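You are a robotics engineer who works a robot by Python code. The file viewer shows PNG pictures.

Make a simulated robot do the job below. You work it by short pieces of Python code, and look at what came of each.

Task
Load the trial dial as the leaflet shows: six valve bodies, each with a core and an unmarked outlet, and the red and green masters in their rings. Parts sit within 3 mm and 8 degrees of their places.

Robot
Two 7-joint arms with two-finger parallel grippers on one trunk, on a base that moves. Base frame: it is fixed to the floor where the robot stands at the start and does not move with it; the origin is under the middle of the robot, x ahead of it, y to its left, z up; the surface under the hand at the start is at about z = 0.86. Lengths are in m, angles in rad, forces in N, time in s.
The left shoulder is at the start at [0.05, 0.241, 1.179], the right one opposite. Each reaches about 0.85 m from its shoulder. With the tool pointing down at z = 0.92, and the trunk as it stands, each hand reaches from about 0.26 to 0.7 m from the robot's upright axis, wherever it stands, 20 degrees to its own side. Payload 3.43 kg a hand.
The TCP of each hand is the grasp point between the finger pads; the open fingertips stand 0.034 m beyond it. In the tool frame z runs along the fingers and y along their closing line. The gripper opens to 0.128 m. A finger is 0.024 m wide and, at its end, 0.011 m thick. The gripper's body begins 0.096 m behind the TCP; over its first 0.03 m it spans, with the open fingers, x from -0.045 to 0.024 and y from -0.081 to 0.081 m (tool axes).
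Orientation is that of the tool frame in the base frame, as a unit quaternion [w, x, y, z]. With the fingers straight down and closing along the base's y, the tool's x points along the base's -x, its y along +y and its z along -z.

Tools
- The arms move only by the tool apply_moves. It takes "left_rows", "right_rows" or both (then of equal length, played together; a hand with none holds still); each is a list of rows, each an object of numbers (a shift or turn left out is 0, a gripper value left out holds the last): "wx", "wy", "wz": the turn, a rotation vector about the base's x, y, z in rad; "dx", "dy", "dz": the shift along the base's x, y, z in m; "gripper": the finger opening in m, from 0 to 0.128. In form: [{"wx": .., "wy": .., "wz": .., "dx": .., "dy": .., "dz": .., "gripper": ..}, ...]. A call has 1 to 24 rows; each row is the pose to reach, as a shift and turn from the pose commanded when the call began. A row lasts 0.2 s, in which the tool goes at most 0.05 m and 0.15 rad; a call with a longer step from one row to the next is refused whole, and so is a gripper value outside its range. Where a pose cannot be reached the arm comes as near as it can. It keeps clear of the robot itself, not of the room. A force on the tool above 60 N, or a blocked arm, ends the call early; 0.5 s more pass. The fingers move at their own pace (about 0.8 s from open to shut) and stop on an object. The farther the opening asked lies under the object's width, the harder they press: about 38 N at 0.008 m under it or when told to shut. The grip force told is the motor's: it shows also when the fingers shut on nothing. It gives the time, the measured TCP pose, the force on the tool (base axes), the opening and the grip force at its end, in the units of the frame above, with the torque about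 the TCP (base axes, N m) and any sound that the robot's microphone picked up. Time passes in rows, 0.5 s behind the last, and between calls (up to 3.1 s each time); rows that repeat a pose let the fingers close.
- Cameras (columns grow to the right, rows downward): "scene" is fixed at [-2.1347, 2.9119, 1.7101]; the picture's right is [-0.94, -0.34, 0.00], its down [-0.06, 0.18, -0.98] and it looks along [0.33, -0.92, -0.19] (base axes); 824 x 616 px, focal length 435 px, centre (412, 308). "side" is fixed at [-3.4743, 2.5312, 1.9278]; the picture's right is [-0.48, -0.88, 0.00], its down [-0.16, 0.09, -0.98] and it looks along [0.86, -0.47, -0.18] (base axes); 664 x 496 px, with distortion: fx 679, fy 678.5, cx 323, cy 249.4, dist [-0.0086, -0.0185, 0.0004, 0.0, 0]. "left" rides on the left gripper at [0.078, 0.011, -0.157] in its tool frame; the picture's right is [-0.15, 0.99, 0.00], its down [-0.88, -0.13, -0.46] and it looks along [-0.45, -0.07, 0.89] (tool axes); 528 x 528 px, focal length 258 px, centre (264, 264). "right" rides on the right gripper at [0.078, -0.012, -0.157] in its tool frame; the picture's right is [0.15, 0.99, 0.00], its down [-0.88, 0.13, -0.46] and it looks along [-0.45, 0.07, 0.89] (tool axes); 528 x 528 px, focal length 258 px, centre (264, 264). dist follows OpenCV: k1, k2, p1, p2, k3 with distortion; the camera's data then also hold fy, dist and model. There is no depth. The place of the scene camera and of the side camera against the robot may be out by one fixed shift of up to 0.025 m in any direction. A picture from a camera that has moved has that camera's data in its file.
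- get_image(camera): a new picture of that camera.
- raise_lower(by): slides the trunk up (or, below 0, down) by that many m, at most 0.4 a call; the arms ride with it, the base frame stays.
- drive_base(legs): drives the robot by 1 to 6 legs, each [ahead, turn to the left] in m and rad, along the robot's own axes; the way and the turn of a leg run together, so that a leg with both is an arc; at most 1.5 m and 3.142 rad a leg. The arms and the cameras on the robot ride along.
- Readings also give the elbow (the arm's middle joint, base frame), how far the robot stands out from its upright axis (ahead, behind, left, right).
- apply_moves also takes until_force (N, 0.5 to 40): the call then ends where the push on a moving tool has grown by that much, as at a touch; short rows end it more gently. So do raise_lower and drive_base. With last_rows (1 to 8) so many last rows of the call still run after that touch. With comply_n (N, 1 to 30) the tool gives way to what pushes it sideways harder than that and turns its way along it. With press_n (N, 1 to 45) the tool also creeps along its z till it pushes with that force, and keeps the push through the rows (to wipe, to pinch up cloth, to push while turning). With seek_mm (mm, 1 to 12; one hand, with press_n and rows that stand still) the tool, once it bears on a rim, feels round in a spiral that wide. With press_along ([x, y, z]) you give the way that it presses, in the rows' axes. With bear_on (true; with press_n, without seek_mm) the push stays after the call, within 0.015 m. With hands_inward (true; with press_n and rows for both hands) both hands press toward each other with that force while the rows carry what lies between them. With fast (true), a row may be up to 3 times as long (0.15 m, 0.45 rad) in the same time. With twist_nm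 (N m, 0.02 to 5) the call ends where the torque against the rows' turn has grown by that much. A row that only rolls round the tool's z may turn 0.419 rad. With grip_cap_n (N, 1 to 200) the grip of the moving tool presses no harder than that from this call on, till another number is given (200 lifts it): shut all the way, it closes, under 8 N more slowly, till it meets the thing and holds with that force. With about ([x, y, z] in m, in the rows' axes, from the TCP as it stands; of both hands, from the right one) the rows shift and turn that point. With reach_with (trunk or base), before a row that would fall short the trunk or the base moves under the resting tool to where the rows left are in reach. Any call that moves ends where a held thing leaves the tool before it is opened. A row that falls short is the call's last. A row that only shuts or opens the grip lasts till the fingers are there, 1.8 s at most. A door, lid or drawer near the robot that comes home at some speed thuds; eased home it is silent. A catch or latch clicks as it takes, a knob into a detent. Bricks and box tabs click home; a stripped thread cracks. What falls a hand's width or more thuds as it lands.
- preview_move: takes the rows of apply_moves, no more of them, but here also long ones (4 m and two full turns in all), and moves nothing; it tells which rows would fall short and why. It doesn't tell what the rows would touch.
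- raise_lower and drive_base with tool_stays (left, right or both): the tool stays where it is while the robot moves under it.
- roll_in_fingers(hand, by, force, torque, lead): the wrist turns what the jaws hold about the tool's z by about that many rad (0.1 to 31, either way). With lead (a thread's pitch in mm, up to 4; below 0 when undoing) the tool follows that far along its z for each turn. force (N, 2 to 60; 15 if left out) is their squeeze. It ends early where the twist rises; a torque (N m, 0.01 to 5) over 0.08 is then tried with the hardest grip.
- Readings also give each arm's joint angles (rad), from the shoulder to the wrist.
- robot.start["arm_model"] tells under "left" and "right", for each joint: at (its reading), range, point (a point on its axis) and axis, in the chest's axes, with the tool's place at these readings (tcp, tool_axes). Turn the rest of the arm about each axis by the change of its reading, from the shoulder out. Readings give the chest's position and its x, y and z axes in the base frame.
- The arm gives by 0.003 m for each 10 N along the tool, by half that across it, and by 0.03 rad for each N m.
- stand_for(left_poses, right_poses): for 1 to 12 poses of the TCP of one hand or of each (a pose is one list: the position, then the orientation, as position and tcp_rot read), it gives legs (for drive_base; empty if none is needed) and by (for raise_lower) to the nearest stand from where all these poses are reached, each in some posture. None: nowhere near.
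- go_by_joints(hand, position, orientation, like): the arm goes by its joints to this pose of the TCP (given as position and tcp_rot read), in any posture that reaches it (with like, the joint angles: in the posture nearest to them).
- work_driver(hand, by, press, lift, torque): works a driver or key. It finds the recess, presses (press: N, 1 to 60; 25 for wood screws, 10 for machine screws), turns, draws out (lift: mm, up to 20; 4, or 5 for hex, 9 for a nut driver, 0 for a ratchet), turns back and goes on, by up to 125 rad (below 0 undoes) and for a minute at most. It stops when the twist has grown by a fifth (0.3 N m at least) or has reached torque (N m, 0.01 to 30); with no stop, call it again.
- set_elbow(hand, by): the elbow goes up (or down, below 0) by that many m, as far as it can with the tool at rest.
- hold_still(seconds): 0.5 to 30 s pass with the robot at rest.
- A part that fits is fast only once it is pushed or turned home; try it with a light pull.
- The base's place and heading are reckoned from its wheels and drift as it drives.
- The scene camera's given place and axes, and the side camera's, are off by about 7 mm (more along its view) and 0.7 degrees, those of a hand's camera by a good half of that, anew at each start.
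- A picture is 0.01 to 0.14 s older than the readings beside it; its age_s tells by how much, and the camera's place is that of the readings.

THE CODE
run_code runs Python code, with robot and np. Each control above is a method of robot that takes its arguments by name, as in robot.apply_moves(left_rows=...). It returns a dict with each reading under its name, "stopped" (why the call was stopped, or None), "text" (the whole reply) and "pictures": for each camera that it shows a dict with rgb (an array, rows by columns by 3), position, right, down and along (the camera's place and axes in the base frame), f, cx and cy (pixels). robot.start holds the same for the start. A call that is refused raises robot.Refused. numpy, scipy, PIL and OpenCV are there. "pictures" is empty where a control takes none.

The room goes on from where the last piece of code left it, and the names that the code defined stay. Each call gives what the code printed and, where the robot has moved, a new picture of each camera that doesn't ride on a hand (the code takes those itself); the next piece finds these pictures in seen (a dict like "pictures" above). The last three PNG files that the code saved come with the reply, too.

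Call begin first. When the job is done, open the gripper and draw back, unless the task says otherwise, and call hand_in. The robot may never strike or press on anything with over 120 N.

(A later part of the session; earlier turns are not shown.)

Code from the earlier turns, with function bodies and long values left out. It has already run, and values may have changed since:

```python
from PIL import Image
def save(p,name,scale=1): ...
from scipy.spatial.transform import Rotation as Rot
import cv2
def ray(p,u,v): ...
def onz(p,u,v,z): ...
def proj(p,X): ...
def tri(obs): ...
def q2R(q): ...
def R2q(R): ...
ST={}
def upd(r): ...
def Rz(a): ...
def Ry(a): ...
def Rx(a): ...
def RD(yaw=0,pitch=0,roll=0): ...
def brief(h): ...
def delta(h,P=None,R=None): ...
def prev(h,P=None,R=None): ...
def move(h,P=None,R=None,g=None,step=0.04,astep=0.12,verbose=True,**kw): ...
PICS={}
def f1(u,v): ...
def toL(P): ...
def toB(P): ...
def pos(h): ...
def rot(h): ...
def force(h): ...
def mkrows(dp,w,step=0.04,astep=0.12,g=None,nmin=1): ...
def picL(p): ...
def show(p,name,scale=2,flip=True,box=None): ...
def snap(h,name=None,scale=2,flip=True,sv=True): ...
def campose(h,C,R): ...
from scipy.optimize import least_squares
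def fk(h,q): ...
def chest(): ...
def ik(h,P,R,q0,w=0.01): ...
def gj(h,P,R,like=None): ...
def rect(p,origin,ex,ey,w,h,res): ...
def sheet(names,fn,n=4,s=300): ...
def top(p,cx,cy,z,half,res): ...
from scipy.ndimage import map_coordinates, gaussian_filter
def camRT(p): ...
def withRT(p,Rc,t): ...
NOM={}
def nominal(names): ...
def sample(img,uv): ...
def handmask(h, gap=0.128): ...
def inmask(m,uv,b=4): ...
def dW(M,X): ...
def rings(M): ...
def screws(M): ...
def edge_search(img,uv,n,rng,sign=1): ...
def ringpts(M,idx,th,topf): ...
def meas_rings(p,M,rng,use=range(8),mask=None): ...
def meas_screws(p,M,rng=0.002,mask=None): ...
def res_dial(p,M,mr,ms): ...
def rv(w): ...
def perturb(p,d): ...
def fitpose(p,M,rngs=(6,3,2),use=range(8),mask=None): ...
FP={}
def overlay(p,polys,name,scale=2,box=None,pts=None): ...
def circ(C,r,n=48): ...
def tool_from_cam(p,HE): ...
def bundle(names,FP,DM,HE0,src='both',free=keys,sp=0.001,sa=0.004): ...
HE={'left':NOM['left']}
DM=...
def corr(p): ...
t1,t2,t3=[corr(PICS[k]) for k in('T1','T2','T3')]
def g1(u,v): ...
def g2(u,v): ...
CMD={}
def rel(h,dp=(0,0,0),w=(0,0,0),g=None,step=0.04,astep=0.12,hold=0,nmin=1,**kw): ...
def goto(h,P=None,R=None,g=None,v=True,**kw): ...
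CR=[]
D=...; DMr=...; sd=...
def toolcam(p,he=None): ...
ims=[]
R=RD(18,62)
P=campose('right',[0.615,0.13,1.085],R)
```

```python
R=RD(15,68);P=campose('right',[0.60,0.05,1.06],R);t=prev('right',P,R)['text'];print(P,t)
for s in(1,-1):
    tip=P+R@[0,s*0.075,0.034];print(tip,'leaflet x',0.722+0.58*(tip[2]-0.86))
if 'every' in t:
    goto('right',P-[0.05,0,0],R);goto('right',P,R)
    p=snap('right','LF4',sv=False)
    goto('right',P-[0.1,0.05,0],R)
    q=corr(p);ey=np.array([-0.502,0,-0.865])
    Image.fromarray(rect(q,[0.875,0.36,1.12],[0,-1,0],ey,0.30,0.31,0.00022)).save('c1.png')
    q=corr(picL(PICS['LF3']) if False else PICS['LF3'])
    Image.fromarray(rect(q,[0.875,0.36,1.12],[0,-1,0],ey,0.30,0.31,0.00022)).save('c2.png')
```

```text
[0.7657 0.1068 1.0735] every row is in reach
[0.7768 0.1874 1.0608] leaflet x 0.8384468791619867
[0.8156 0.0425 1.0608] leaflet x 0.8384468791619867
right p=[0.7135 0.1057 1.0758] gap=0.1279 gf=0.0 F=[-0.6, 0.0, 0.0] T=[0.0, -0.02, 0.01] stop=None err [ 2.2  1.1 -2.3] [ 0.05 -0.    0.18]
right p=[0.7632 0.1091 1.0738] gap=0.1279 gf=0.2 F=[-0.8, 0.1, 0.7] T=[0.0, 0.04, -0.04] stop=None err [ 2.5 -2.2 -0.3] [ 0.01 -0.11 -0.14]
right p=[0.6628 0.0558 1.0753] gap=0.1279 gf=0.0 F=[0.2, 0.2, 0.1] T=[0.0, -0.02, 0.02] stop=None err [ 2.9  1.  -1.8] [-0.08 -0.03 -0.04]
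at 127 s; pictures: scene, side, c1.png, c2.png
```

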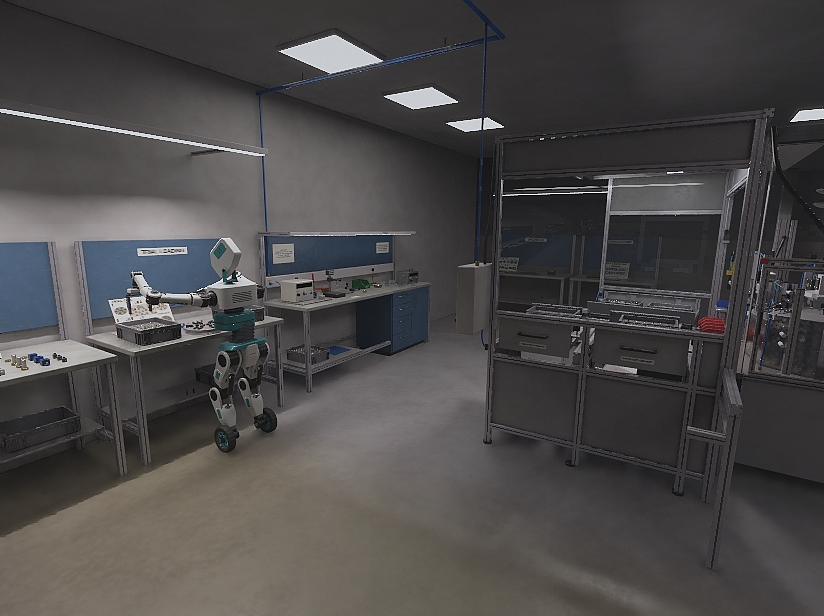

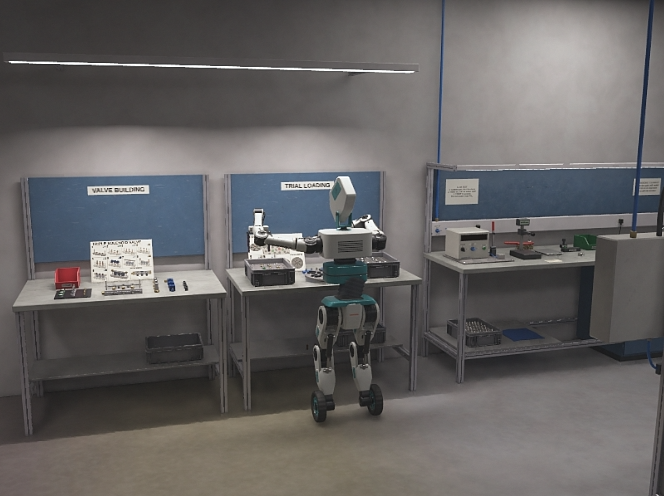

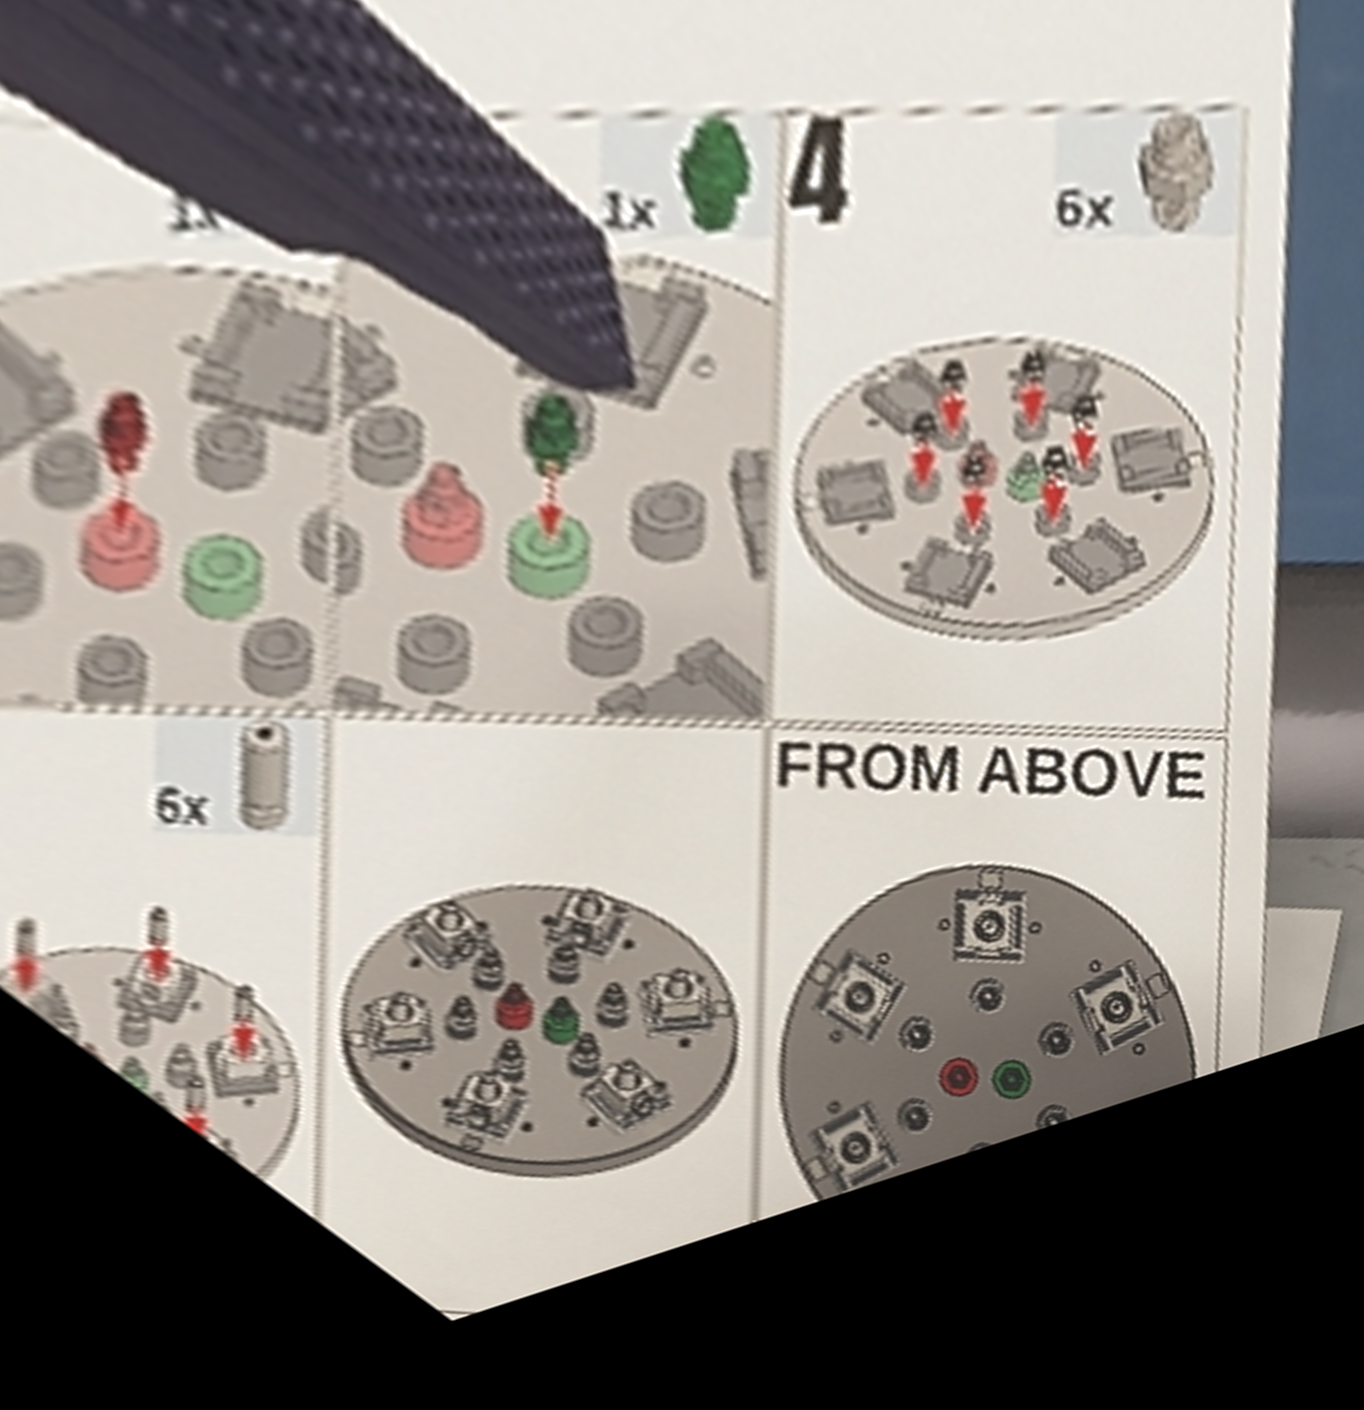

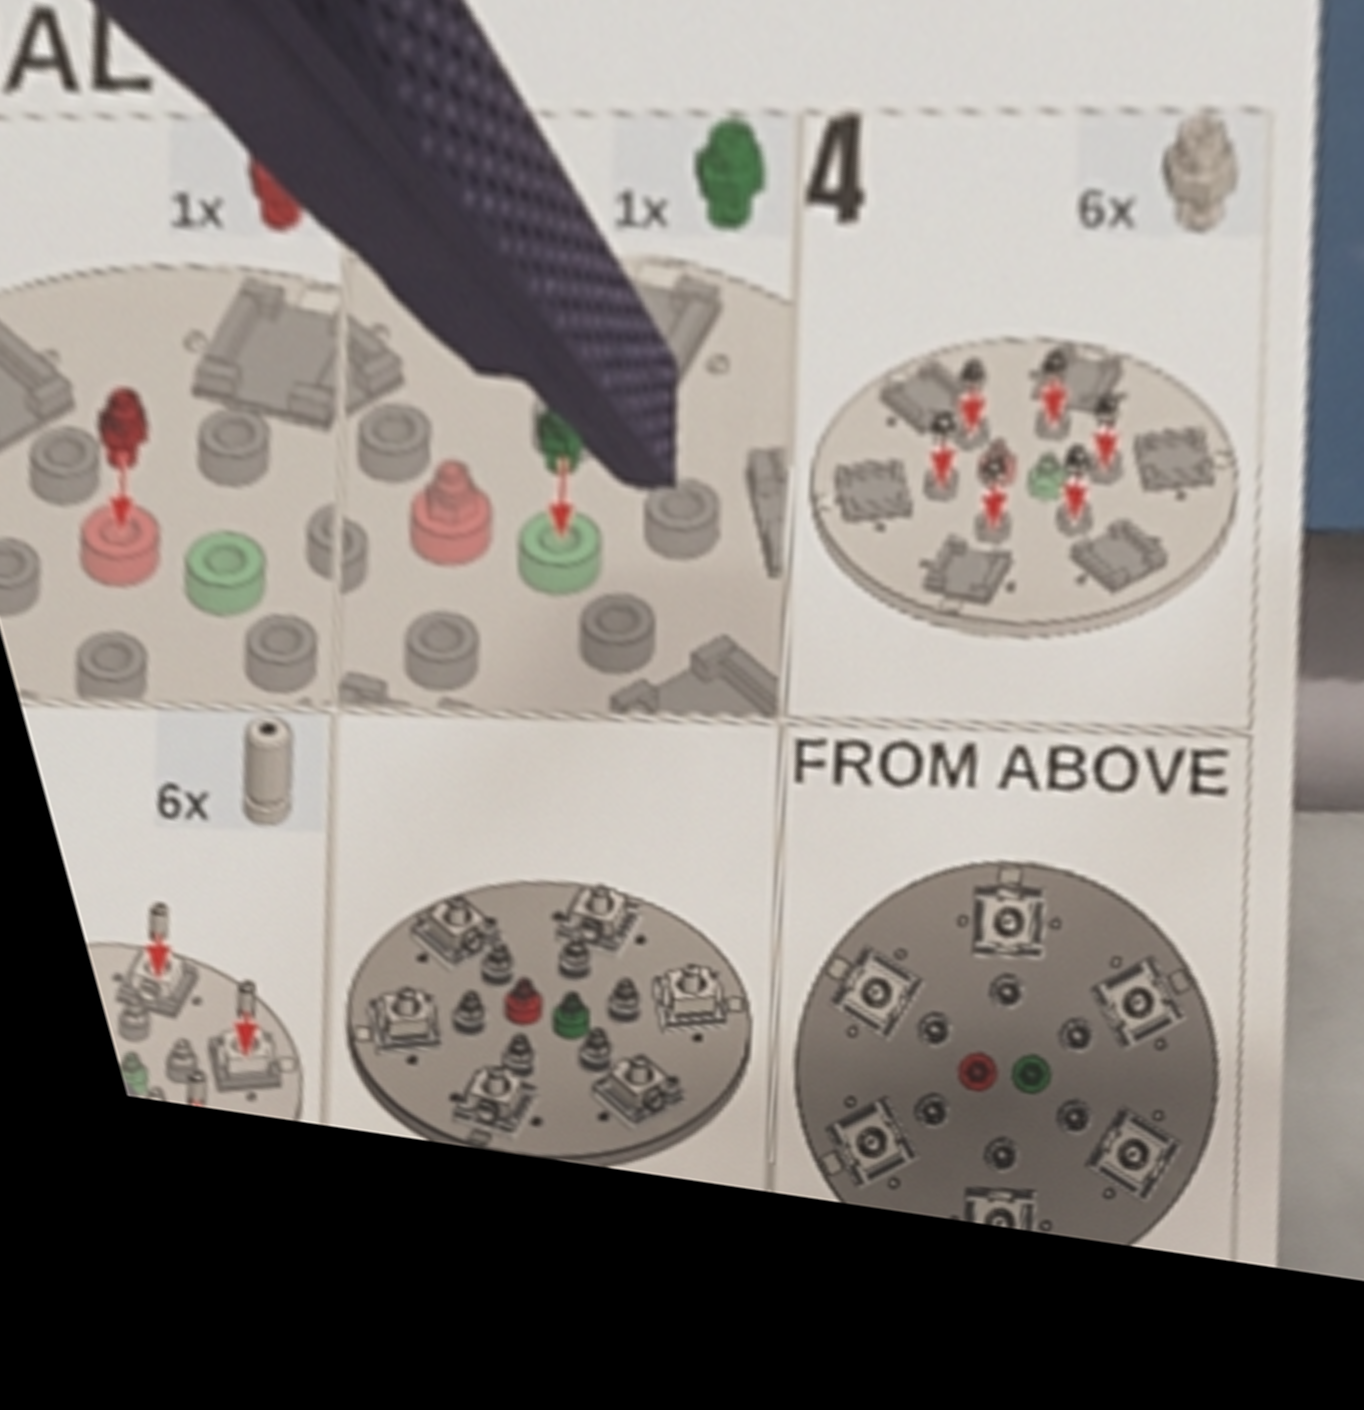

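```python
q=corr(PICS['LF4']);o=np.array([0.875,0.36,1.12])+np.array([0,-1,0])*0.00022*860+ey*0.00022*870
a=rect(q,o,[0,-1,0],ey,0.06,0.062,0.00005)
Image.fromarray(a).save('c1.png')
g=a.astype(float).max(2)
for n,(u,v) in {'red':(959,1077),'green':(1011,1080),'r1':(987,995),'r2':(917,1034),'r6':(1057,1040),'r3':(915,1115)}.items():
    c=np.array([(u-860)*4.4,(v-870)*4.4]);th=np.arange(72)*np.pi/36;out=[]
    for r in(35,45,55,65):
        s=sample(g,c+r*np.stack([np.sin(th),-np.cos(th)],-1));z=(s*np.exp(-6j*th)).mean()
        out.append((round(abs(z),1),round(np.degrees(-np.angle(-z))/6)))
    print(n,out)
```

```text
red [(np.float64(0.7), 6), (np.float64(1.9), -28), (np.float64(4.3), -26), (np.float64(1.4), -26)]
green [(np.float64(1.0), 1), (np.float64(0.4), 26), (np.float64(3.9), -29), (np.float64(0.8), -27)]
r1 [(np.float64(0.5), 29), (np.float64(1.4), 6), (np.float64(3.8), 4), (np.float64(1.0), 5)]
r2 [(np.float64(0.2), 1), (np.float64(2.2), -20), (np.float64(3.1), -1), (np.float64(2.6), 1)]
r6 [(np.float64(1.2), 2), (np.float64(1.1), 21), (np.float64(2.3), 18), (np.float64(4.7), 6)]
r3 [(np.float64(0.9), 22), (np.float64(0.1), -14), (np.float64(1.9), 6), (np.float64(1.5), 19)]
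at 127 s; pictures: c1.png
```

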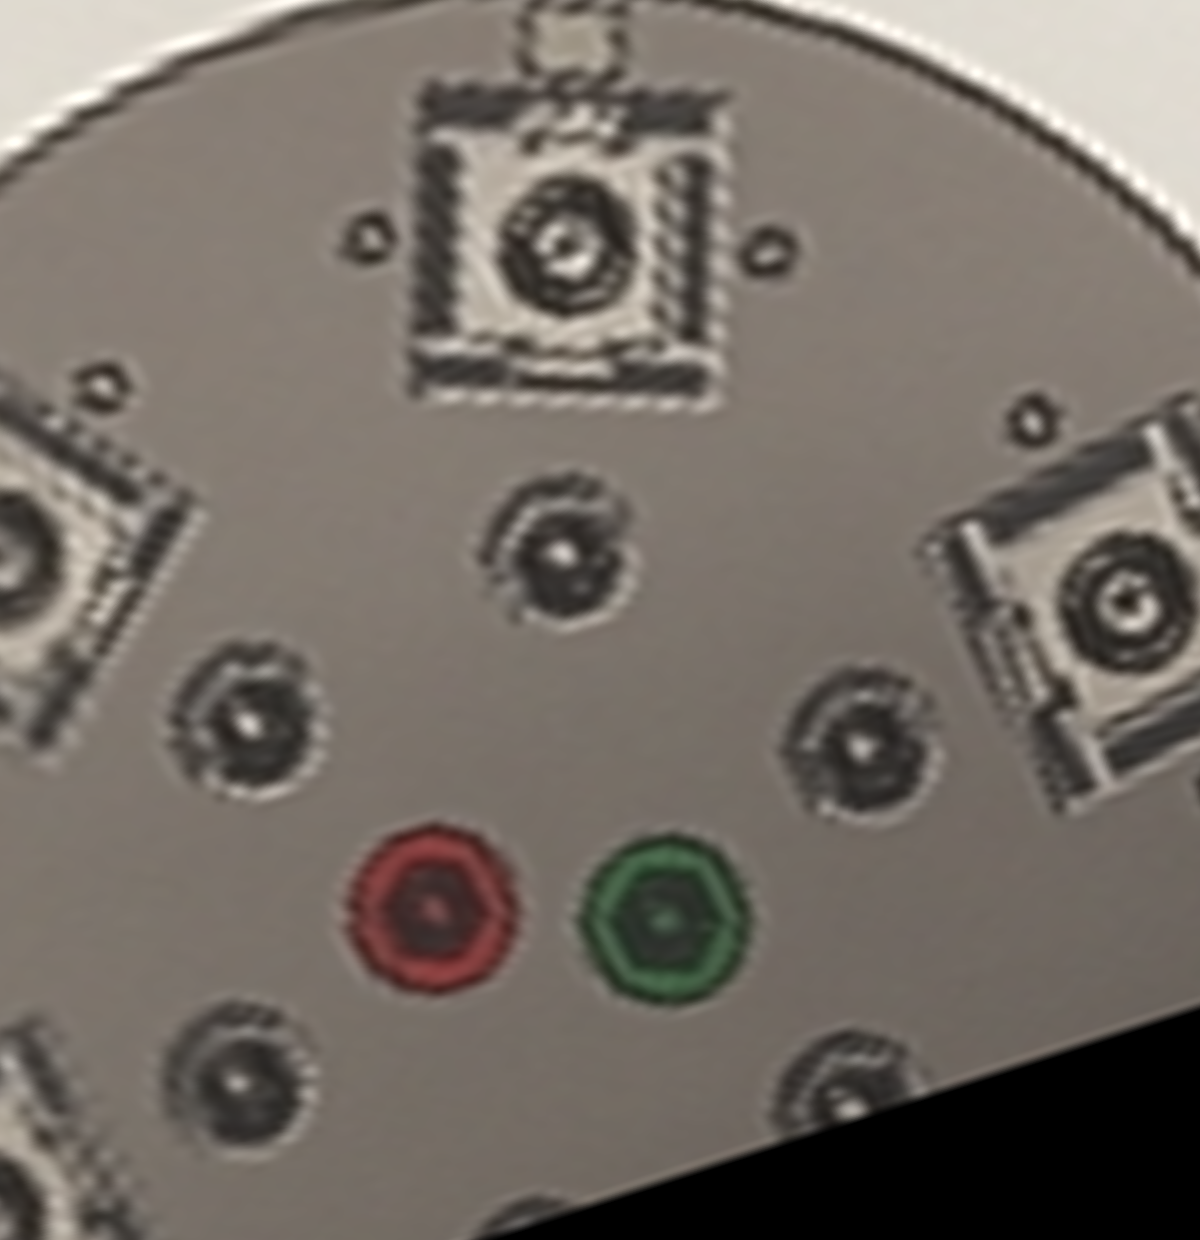

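```python
goto('right',[0.5,-0.15,1.12],RD(0,20));goto('right',[0.42,-0.33,1.12],RD(0,0))
TM=dict(x=0.4695,y=0.4233,z=0.9428,yaw=-2.0,px=0.0567,py=0.0253,r=0.0065)
OCC={(1,3):'plain',(1,5):'red',(1,7):'plain',(2,3):'green',(2,5):'plain',(2,7):'yellow',(3,3):'plain',(3,5):'yellow',(3,7):'plain',(4,3):'yellow',(4,5):'plain'}
def hole(M,i,j):
    i=np.asarray(i,float);j=np.asarray(j,float)
    return np.stack([(i-2)*M['px'],-(j-4)*M['py'],0*i],-1)@Rz(M['yaw']).T+[M['x'],M['y'],M['z']]
FREE=[(i,j) for i in range(6) for j in range(10) if (i,j) not in OCC]
def holepts(M,I,J,th): return hole(M,I,J)+M['r']*np.stack([np.cos(th),np.sin(th),0*th],-1)
def gapmask(h,gap,extra=None):
    # picture area not hidden by the hand at this opening
    m=np.ones((528,528),np.uint8);q=withRT(PICS['T1'],HE[h][0],HE[h][1])
    for s in(1,-1):
        for zs,t,wx in(((0.037,0.0),0.013,0.0145),((0.01,-0.10),0.025,0.017)):
            P=np.array([[x,s*y,z] for x in(-wx,wx) for y in(gap/2-0.0015,gap/2+t) for z in zs])
            cv2.fillConvexPoly(m,cv2.convexHull(proj(q,P).astype(np.int32)),0)
    P=np.array([[x,y,-0.096] for x in(0.022,-0.05) for y in(-0.1,0.1)])
    uv=proj(q,P);a,b=uv[0],uv[1]
    V,U=np.mgrid[:528,:528];m[V>a[1]+(U-a[0])*(b[1]-a[1])/(b[0]-a[0])-6]=0
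    if extra is not None: cv2.fillConvexPoly(m,cv2.convexHull(proj(q,extra).astype(np.int32)),0)
    return m
def meas_holes(p,M,rng,mask):
    img=gaussian_filter(p['rgb'].astype(float).mean(2),0.5);F=np.array(FREE);n_=16
    I=np.repeat(F[:,0],n_);J=np.repeat(F[:,1],n_);th=np.tile(np.arange(n_)*2*np.pi/n_,len(F))
    X=holepts(M,I,J,th);uv=proj(p,X);t=proj(p,holepts(M,I,J,th+0.01))-uv
    n=np.stack([t[:,1],-t[:,0]],-1);n/=np.linalg.norm(n,axis=1)[:,None];n*=np.sign(((uv-proj(p,hole(M,I,J)))*n).sum(1))[:,None]
    off,g=edge_search(img,uv,n,rng)
    ok=(inmask(mask,uv)&(g>8)).reshape(-1,n_);ok=(ok&(ok.sum(1)>=14)[:,None]).ravel()
    return dict(I=I[ok],J=J[ok],th=th[ok],uv=(uv+off[:,None]*n)[ok],n=n[ok])
def res_holes(p,M,m): return ((proj(p,holepts(M,m['I'],m['J'],m['th']))-m['uv'])*m['n']).sum(1)/0.8
def fit_tray(p,M,rngs=(4,2,2),mask=None):
    mask=gapmask(p['hand'],p['gap']) if mask is None else mask
    for rng in rngs:
        m=meas_holes(p,M,rng,mask)
        s=least_squares(lambda d:np.r_[res_holes(perturb(p,d),M,m),d[:3]/0.003,d[3:]/0.005],np.zeros(6),loss='soft_l1',x_scale=1e-3)
        p=perturb(p,s.x)
    return p,m,np.median(np.abs(s.fun))
ts=[t1,t2,t3];tk=list(TM)
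for it in range(2):
    ms=[fit_tray(t,TM)[1] for t in ts]
    def f(x):
        M={k:TM[k]+x[i]*(100 if k=='yaw' else 1) for i,k in enumerate(tk)}
        return np.concatenate([np.r_[res_holes(perturb(t,x[7+6*i:13+6*i]),M,m),x[7+6*i:13+6*i]/np.array([.0005]*3+[.001]*3)] for i,(t,m) in enumerate(zip(ts,ms))])
    s=least_squares(f,np.zeros(25),loss='soft_l1',x_scale=1e-3)
    TM={k:TM[k]+s.x[i]*(100 if k=='yaw' else 1) for i,k in enumerate(tk)}
print({k:round(float(v),4) for k,v in TM.items()},s.x[7:].reshape(3,6)*1000,np.median(np.abs(s.fun)))
tf=[fit_tray(t,TM)[0] for t in ts]
ims=[]
sel=[k for k,v in OCC.items() if v!='yellow']
for t in tf:
    ims.append(np.hstack([top(t,*hole(TM,*k)[:2],TM['z']+0.0065,0.0175,0.0002) for k in sel]))
print(sel)
Image.fromarray(np.vstack(ims)).save('c1.png')
```

```text
right p=[ 0.4955 -0.1492  1.1223] gap=0.1279 gf=0.1 F=[0.5, 0.2, -0.6] T=[-0.04, -0.02, 0.01] stop=None err [ 4.5 -0.8 -2.3] [ 0.25  0.07 -0.1 ]
right p=[ 0.4201 -0.3329  1.1193] gap=0.1279 gf=0.1 F=[0.8, 0.8, -0.1] T=[-0.02, -0.01, 0.0] stop=None err [-0.1  2.9  0.7] [-0.1  -0.13 -0.33]
{'x': 0.4692, 'y': 0.4231, 'z': 0.9427, 'yaw': -1.9516, 'px': 0.0567, 'py': 0.0252, 'r': 0.0064} [[ 0.2486  0.1588 -0.0409  0.2712  0.9937 -0.3341]
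 [ 0.1769 -0.0615 -0.2036 -0.3856  2.0564  0.0403]
 [-0.6207 -0.0918  0.2582 -0.1126  0.5361  0.3164]] 0.22621933330691912
[(1, 3), (1, 5), (1, 7), (2, 3), (2, 5), (3, 3), (3, 7), (4, 5)]
at 131 s; pictures: scene, side, c1.png
```

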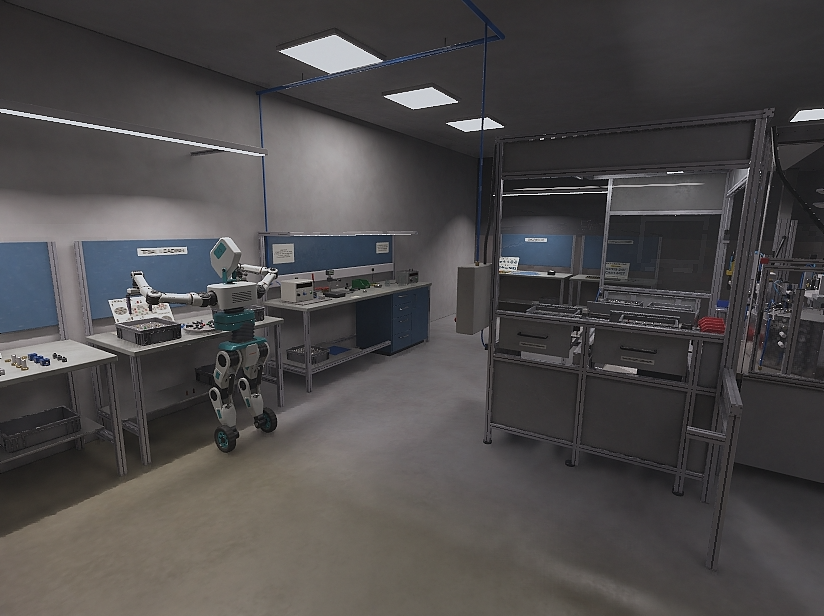

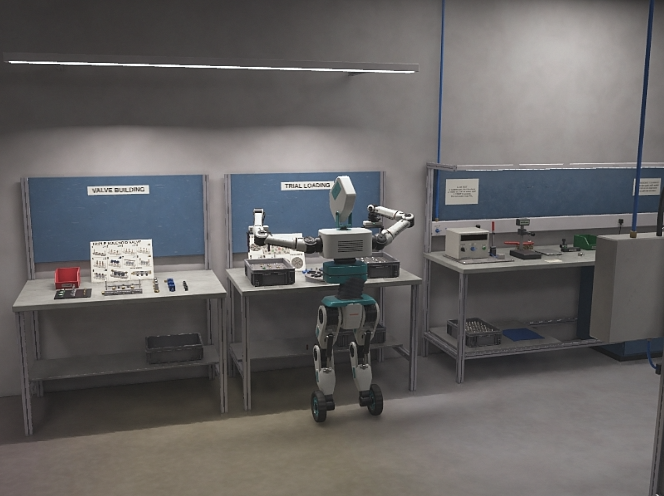

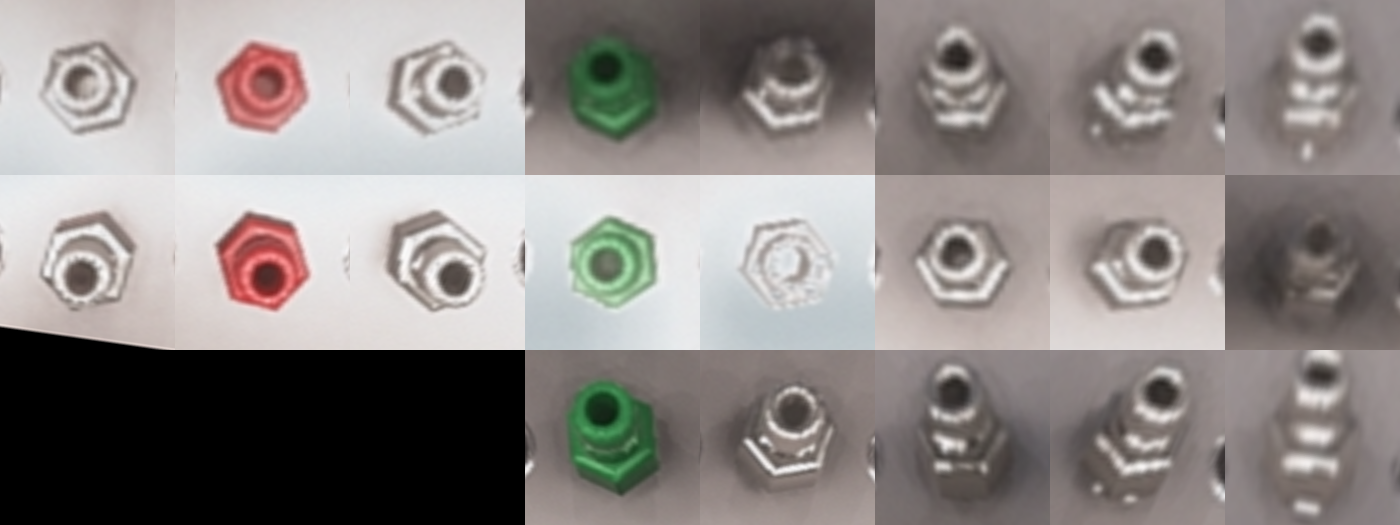

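```python
HEXY={(1,3):-25,(1,5):14,(1,7):3,(2,3):2,(2,5):-28,(3,3):29,(3,7):-22,(4,5):28}
def locate(h,fitter,name='last'):
    p=corr(snap(h));pf=fitter(p);t,Rt=tool_from_cam(pf,HE[h]);pf['t']=t;pf['Rt']=Rt;PICS[name]=pf
    return pf,t,Rt
def servo(h,P,R,fitter,off=(0,0,0.034),tol=0.0005,n=4,zt=0.0012,v=True):
    # bring the tool point 'off' to P
    off=np.array(off,float)
    for i in range(n+1):
        pf,t,Rt=locate(h,fitter);e=np.array(P)-(t+Rt@off);w=Rot.from_matrix(R@Rt.T).as_rotvec()
        if v: print('  servo',np.round(e*1000,2),np.round(np.degrees(w),2),'vs reading',np.round((t-pf['tcp2'])*1000,1))
        if np.linalg.norm(t-pf['tcp2'])>0.005: raise Exception('fit far from reading')
        if (np.linalg.norm(e[:2])<tol and abs(e[2])<zt and np.linalg.norm(w)<0.012) or i==n: break
        if np.linalg.norm(w)<0.007: w=w*0
        rel(h,(e-np.cross(w,Rt@off))*(1 if i==0 else 0.8),w)
    return pf,e
ftray=lambda p: fit_tray(p,TM,(3,2))[0]
def hexa(C,yaw,af=0.017):
    th=np.radians(yaw+60*np.arange(7));r=af/np.sqrt(3);return np.array(C)+np.stack([r*np.cos(th),r*np.sin(th),0*th],-1)
def fingers(pf,gap,z=0.034):
    return [(np.array([[0.012,s*gap/2,z],[-0.012,s*gap/2,z]])@pf['Rt'].T+pf['t'],(255,255,0)) for s in(1,-1)]
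def crop_at(pf,X,polys,name=None,half=40,scale=7):
    c=proj(pf,X);c=np.clip(c,half,528-half);return overlay(pf,polys,name,scale,(int(c[0])-half,int(c[1])-half,int(c[0])+half,int(c[1])+half))
def hover_out(k):
    C=hole(TM,*k);R=RD(HEXY[k])
    goto('left',[C[0],C[1],1.06],R,g=0.034,v=False)
    goto('left',C+[0,0,0.034+0.026],R,g=0.034,v=False)
    pf,e=servo('left',C+[0,0,0.026],R,ftray)
    return crop_at(pf,C+[0,0,0.01],[(hexa(C+[0,0,0.0065],HEXY[k]),(0,255,255)),(circ(C+[0,0,0.0185],0.003),(0,255,255))]+fingers(pf,0.034),'c1')
CMD.pop('left');hover_out((1,5));show(PICS['last'],'c2')
```

```text
left p=[0.4068 0.3974 1.0612] gap=0.0344 gf=0.1 F=[0.8, 0.3, -0.4] T=[0.01, 0.01, 0.04] stop=None err [ 4.8  2.4 -1.2] [ 0.16 -0.2   0.01]
left p=[0.406  0.3985 1.005 ] gap=0.0344 gf=0.0 F=[0.7, 0.0, 0.3] T=[0.0, 0.03, 0.0] stop=None err [ 5.7  1.3 -2.3] [ 0.05 -0.22  0.01]
  servo [ 6.18  1.59 -1.8 ] [ 0.14 -0.33 -0.07] vs reading [ 0.4  0.1 -0.3]
  servo [-1.44  0.35 -0.44] [ 0.17 -0.34 -0.01] vs reading [ 1.   0.5 -0.7]
  servo [ 0.22 -0.09  0.48] [ 0.14 -0.27 -0.06] vs reading [ 1.  -0.9 -0.6]
at 134 s; pictures: scene, side, c1.png, c2.png
```

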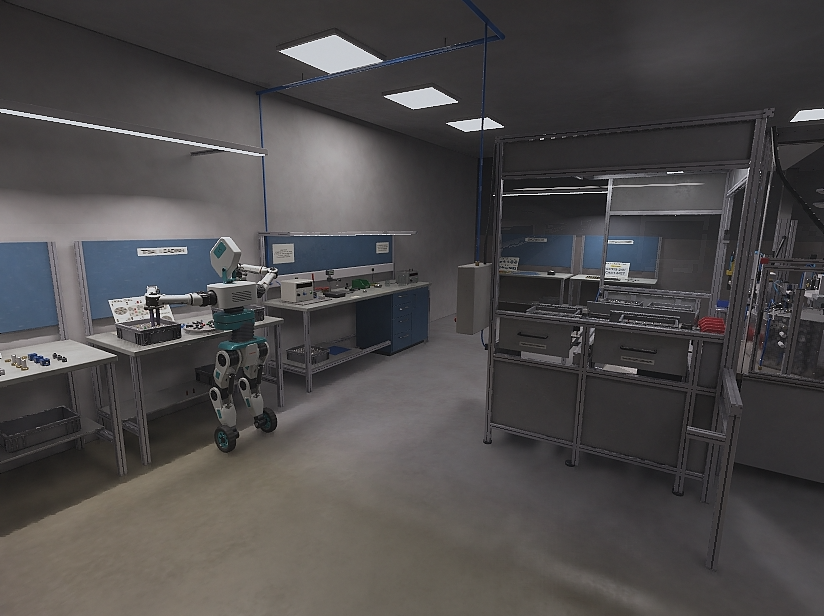

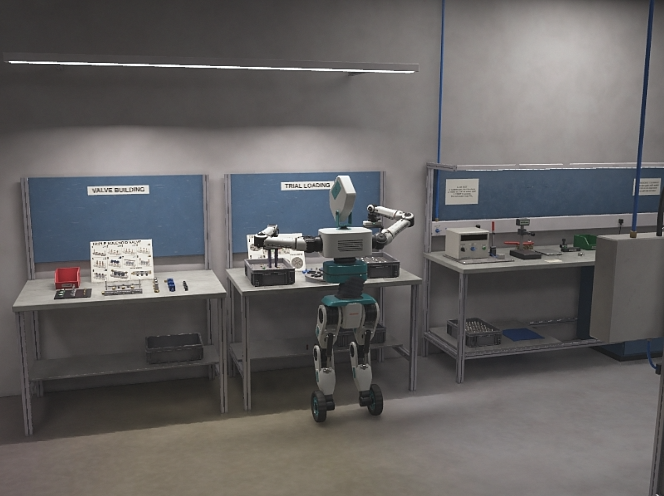

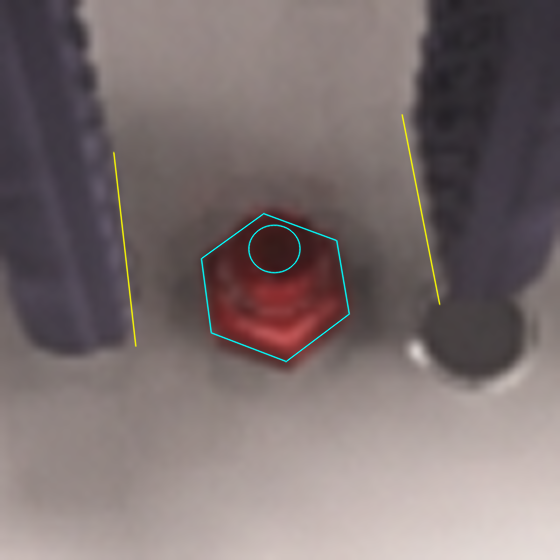

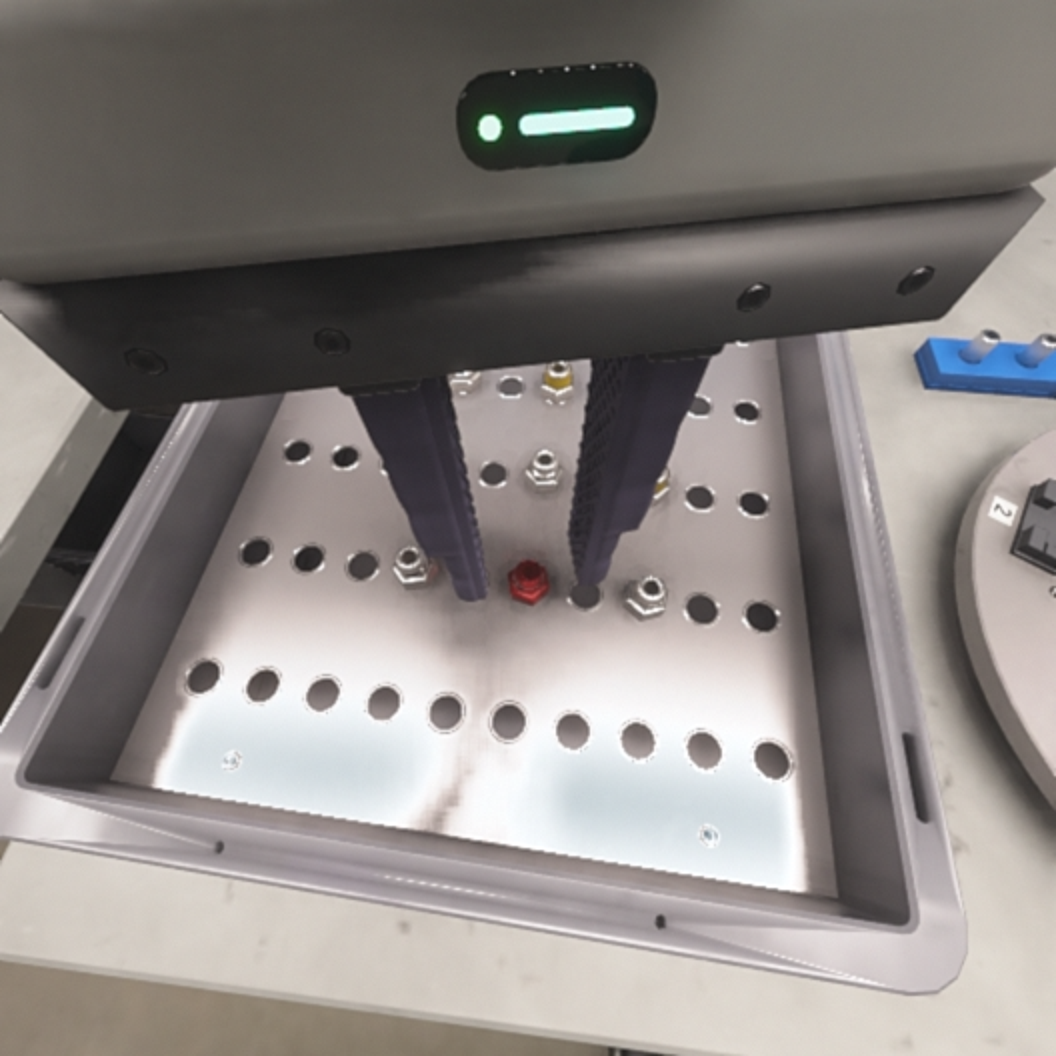

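```python
pf=PICS['last'];CMD['left']=(pf['t'],pf['Rt'])
rel('left',[0,0,-0.022],step=0.008)
C=hole(TM,1,5);pf,t,Rt=locate('left',ftray);print('tip',(t+Rt@[0,0,.034]-C)*1000)
r=rel('left',[0,0,-0.007],step=0.0005,until_force=2.5);print(r['text'])
pf,t,Rt=locate('left',ftray);print('tip',(t+Rt@[0,0,.034]-C)*1000)
crop_at(pf,C+[0,0,0.01],[(hexa(C+[0,0,0.0065],14),(0,255,255))]+fingers(pf,0.034),'c1');
```

```text
tip [-0.2129 -0.0175  2.8493]
time: 138.7
left_position: [0.7159, 0.6246, 0.9749]
left_tcp_rot: [-0.001, -0.012, 1.0, 0.0]
left_contact_force: [-0.6, 0.0, 0.3]
left_torque: [0.02, -0.02, 0.0]
left_finger_gap: 0.0344
left_gripper_force: 0.1
left_joint angles: [1.745, 1.316, -1.684, 1.859, -1.51, 1.614, -2.356]
left_elbow: [0.4858, 0.8161, 1.1976]
right_position: [0.5639, -0.0929, 1.1193]
right_tcp_rot: [0.0, 0.107, 0.994, -0.002]
right_contact_force: [0.0, -0.2, 0.7]
right_torque: [-0.03, -0.01, 0.03]
right_finger_gap: 0.1279
right_gripper_force: 0.1
right_joint angles: [2.342, 1.044, -2.011, 1.765, -1.166, 1.744, -2.475]
right_elbow: [0.2909, -0.2016, 1.2985]
left joints allow a turn about the tool's z of: [0.524, -5.236]
trunk travel left (down, up): [-0.355, 0.046]
robot x, y, heading: [0.2213, 0.3237, -0.216]
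stands out: [0.469, 0.28, 0.598, 0.57]
chest position: [0.2255, 0.323, 1.182]
chest axes: [[0.9762, -0.2167, 0.0001], [0.2167, 0.9762, 0.0], [-0.0001, 0.0, 1.0]]
stopped in row 14 (left hand): the force on the tool changed by as much as was asked; the commanded pose now lies on the row's line, as far along as the tool got
tip [ 1.3359 -0.7405 -0.7922]
at 139 s; pictures: scene, side, c1.png
```

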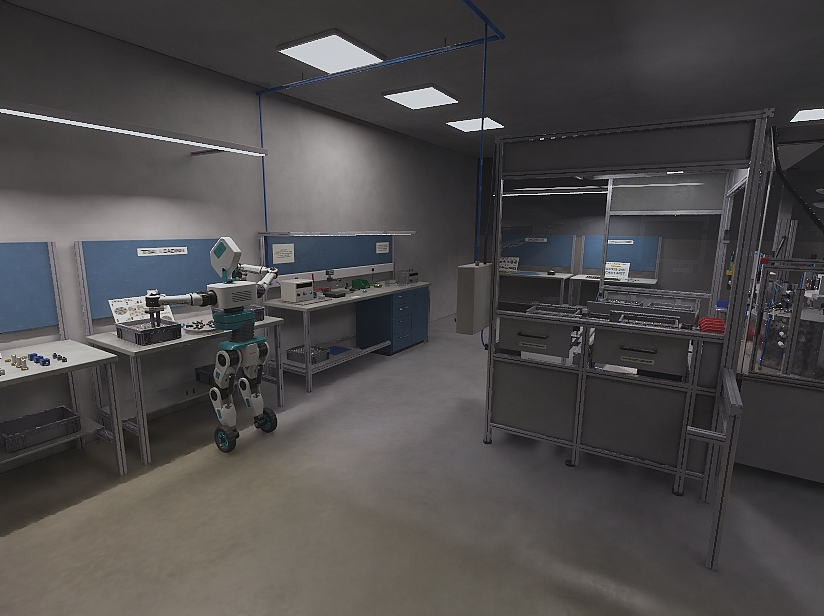

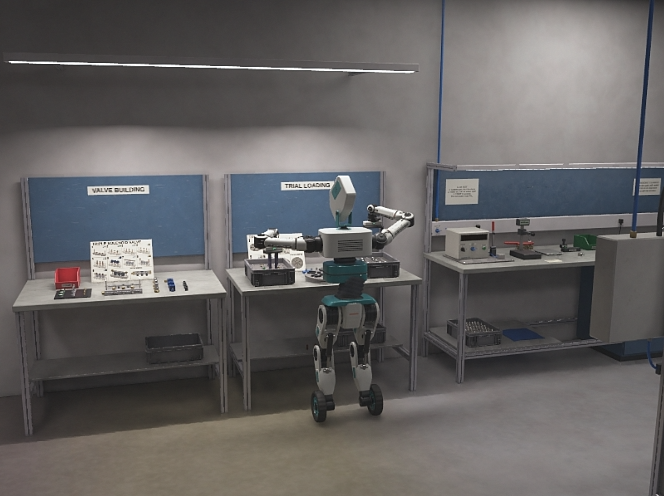

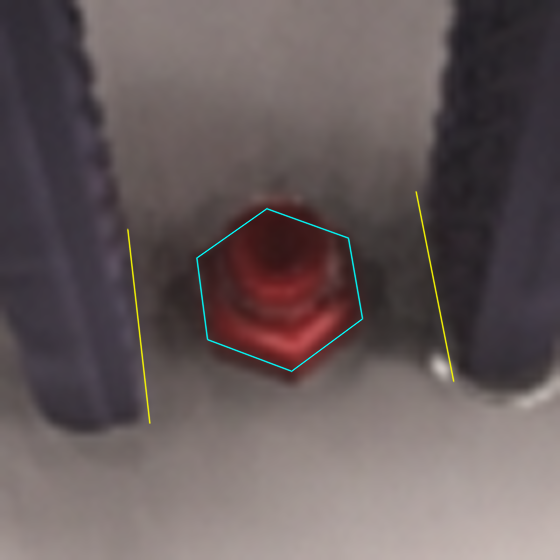

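```python
rel('left',[0,0,0.002])
pf,e=servo('left',C+[0,0,0.0007],RD(14),ftray,zt=0.0007,n=3)
r=rel('left',g=0.0,hold=2);print(brief('left'))
pf,t,Rt=locate('left',ftray);print('tip',(t+Rt@[0,0,.034]-C)*1000)
GRIP=dict(off=Rt.T@(C-t));print(GRIP)
a=crop_at(pf,C+[0,0,0.01],[(hexa(C+[0,0,0.0065],14),(0,255,255))])
r=rel('left',[0,0,0.02],step=0.003,until_force=12);print(brief('left'))
r=rel('left',[0,0,0.03],step=0.01);print(brief('left'))
p=snap('left','held',sv=False);q=toolcam(p)
def heldpolys(off):
    return [(hexa(off+[0,0,-0.0065],0),(0,255,255)),(circ(off+[0,0,-0.0185],0.003),(0,255,255))]
b=crop_at(q,GRIP['off']-[0,0,0.01],heldpolys(GRIP['off']))
Image.fromarray(np.hstack([a,b])).save('c1.png')
```

```text
servo [-1.28  0.76  0.26] [ 0.19 -0.25 -0.03] vs reading [-0.  -0.3 -0.6]
  servo [0.22 0.33 0.12] [ 0.18 -0.24 -0.07] vs reading [ 1.  -0.3 -0.8]
left p=[0.4111 0.3998 0.978 ] gap=0.0157 gf=38.4 F=[0.9, -0.1, -1.0] T=[0.01, -0.01, 0.01] stop=None
tip [-0.2236 -0.3086  0.5808]
{'off': array([-0.0003,  0.0002,  0.0346])}
left p=[0.4108 0.4008 0.9992] gap=0.0157 gf=38.0 F=[0.1, -0.8, 0.7] T=[0.0, -0.01, -0.02] stop=None
left p=[0.4121 0.3992 1.0275] gap=0.0157 gf=38.1 F=[0.8, -0.2, 0.8] T=[0.01, 0.0, 0.0] stop=None
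at 144 s; pictures: scene, side, c1.png
```

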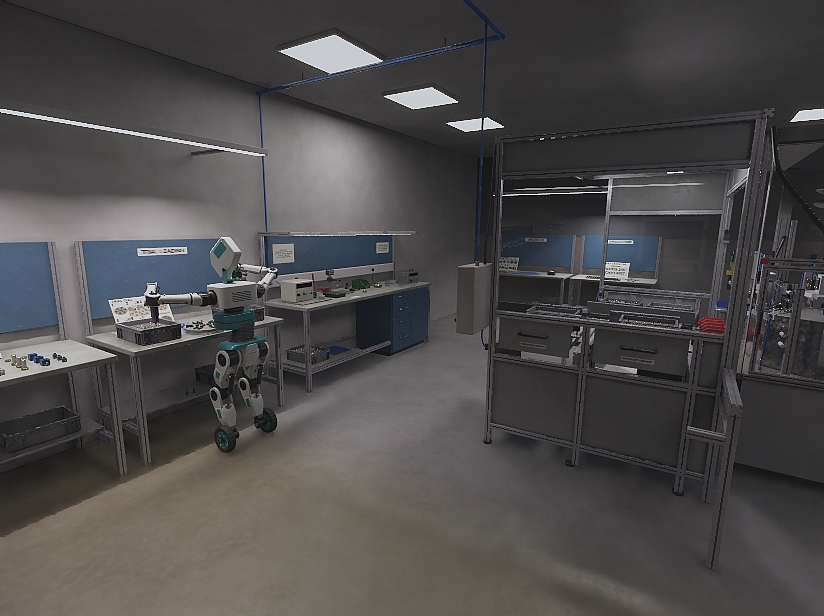

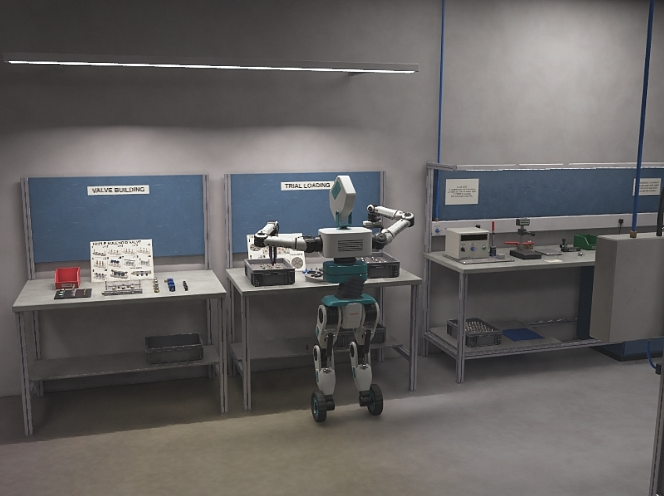

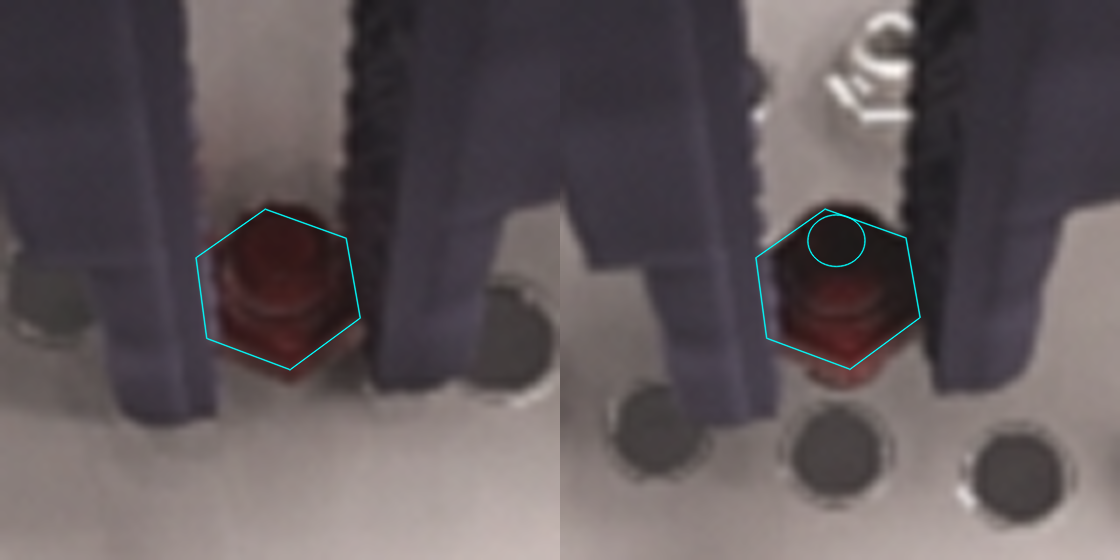

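```python
q=toolcam(PICS['held']);u=proj(q,GRIP['off']-[0,0,0.01]);u0,v0=int(u[0])-40,int(u[1])-40
o,d=ray(q,u0+(560-283)/7,v0+(560-388)/7)
for r_ in(0.005,0.006): print(r_,o+d*(r_-o[0])/d[0])
DM.update(cx=0.4266,cy=-0.0003,z=0.8966,yaw=-0.06,rho=0.0639,Ro=0.0129,h=0.012,yo=0.0209,Rm=0.0144,hm=0.0115,sr=0.1179,st=0.0359,sz=-0.0012)
USE=list(range(8))
HELD=np.array([[x,y,z] for x in(-.013,.013) for y in(-.012,.012) for z in(0.01,0.05)])
def fit_dial(p,use=None,extra=HELD,rngs=(3,2),M=None):
    M=M or DM;use=USE if use is None else use;mask=gapmask(p['hand'],p['gap'],extra);p0=p
    for rng in rngs:
        mr=meas_rings(p,M,rng,use,mask);ms=meas_screws(p,M,max(0.0015,rng*0.0007),mask)
        d0=np.r_[p['position']-p0['position'],Rot.from_matrix(camRT(p)[0]@camRT(p0)[0].T).as_rotvec()]
        s=least_squares(lambda d:np.r_[res_dial(perturb(p,d),M,mr,ms),(d0+d)[:3]/0.002,(d0+d)[3:]/0.002],np.zeros(6),loss='soft_l1',x_scale=1e-3)
        p=perturb(p,s.x)
    p['pts']=np.r_[mr['uv'],ms['uv']];p['q']=(len(mr['uv']),len(ms['uv']),round(float(np.median(np.abs(s.fun))),2))
    return p
def ringtop(i): return rings(DM)[i][0]+[0,0,0.012]
def hover_ring(i,yaw,hgt=0.017):
    T=ringtop(i);R=RD(yaw);off=GRIP['off']
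    goto('left',[CMD['left'][0][0],CMD['left'][0][1],1.07],v=False)
    goto('left',[T[0],T[1],1.07],R,v=False)
    goto('left',T+[0,0,hgt+0.008]-R@off,R,v=False)
    pf,e=servo('left',T+[0,0,hgt],R,fit_dial,off=off,tol=0.0004)
    CMD['left']=(pf['t'],pf['Rt']);print(pf['q'])
    hp=[(P@pf['Rt'].T+pf['t'],(255,255,0)) for P,_ in heldpolys(off)]
    return crop_at(pf,T+[0,0,0.01],[(circ(T,0.0065),(0,255,255))]+hp,'c1')
hover_ring(6,30);overlay(PICS['last'],[],'c2',2,None,PICS['last']['pts']);
```

```text
0.005 [0.005  0.0005 0.0453]
0.006 [0.006  0.0006 0.0427]
  servo [ 1.69  0.4  -9.66] [-0.01 -0.04 -0.03] vs reading [ 0.4 -0.3 -0.1]
  servo [1.29 0.83 0.29] [-0.1  -0.05 -0.02] vs reading [-0.1  0.3  0.4]
  servo [-0.3   0.46  0.24] [ 0.    0.02 -0.07] vs reading [-0.7  0.7  0.5]
  servo [-0.92  1.13  0.37] [-0.01 -0.05 -0.06] vs reading [-1.  -0.3  0.5]
  servo [-0.69 -0.75 -0.37] [ 0.02  0.   -0.07] vs reading [ 0.1  0.2 -0.1]
(185, 10, 0.17)
at 151 s; pictures: scene, side, c1.png, c2.png
```

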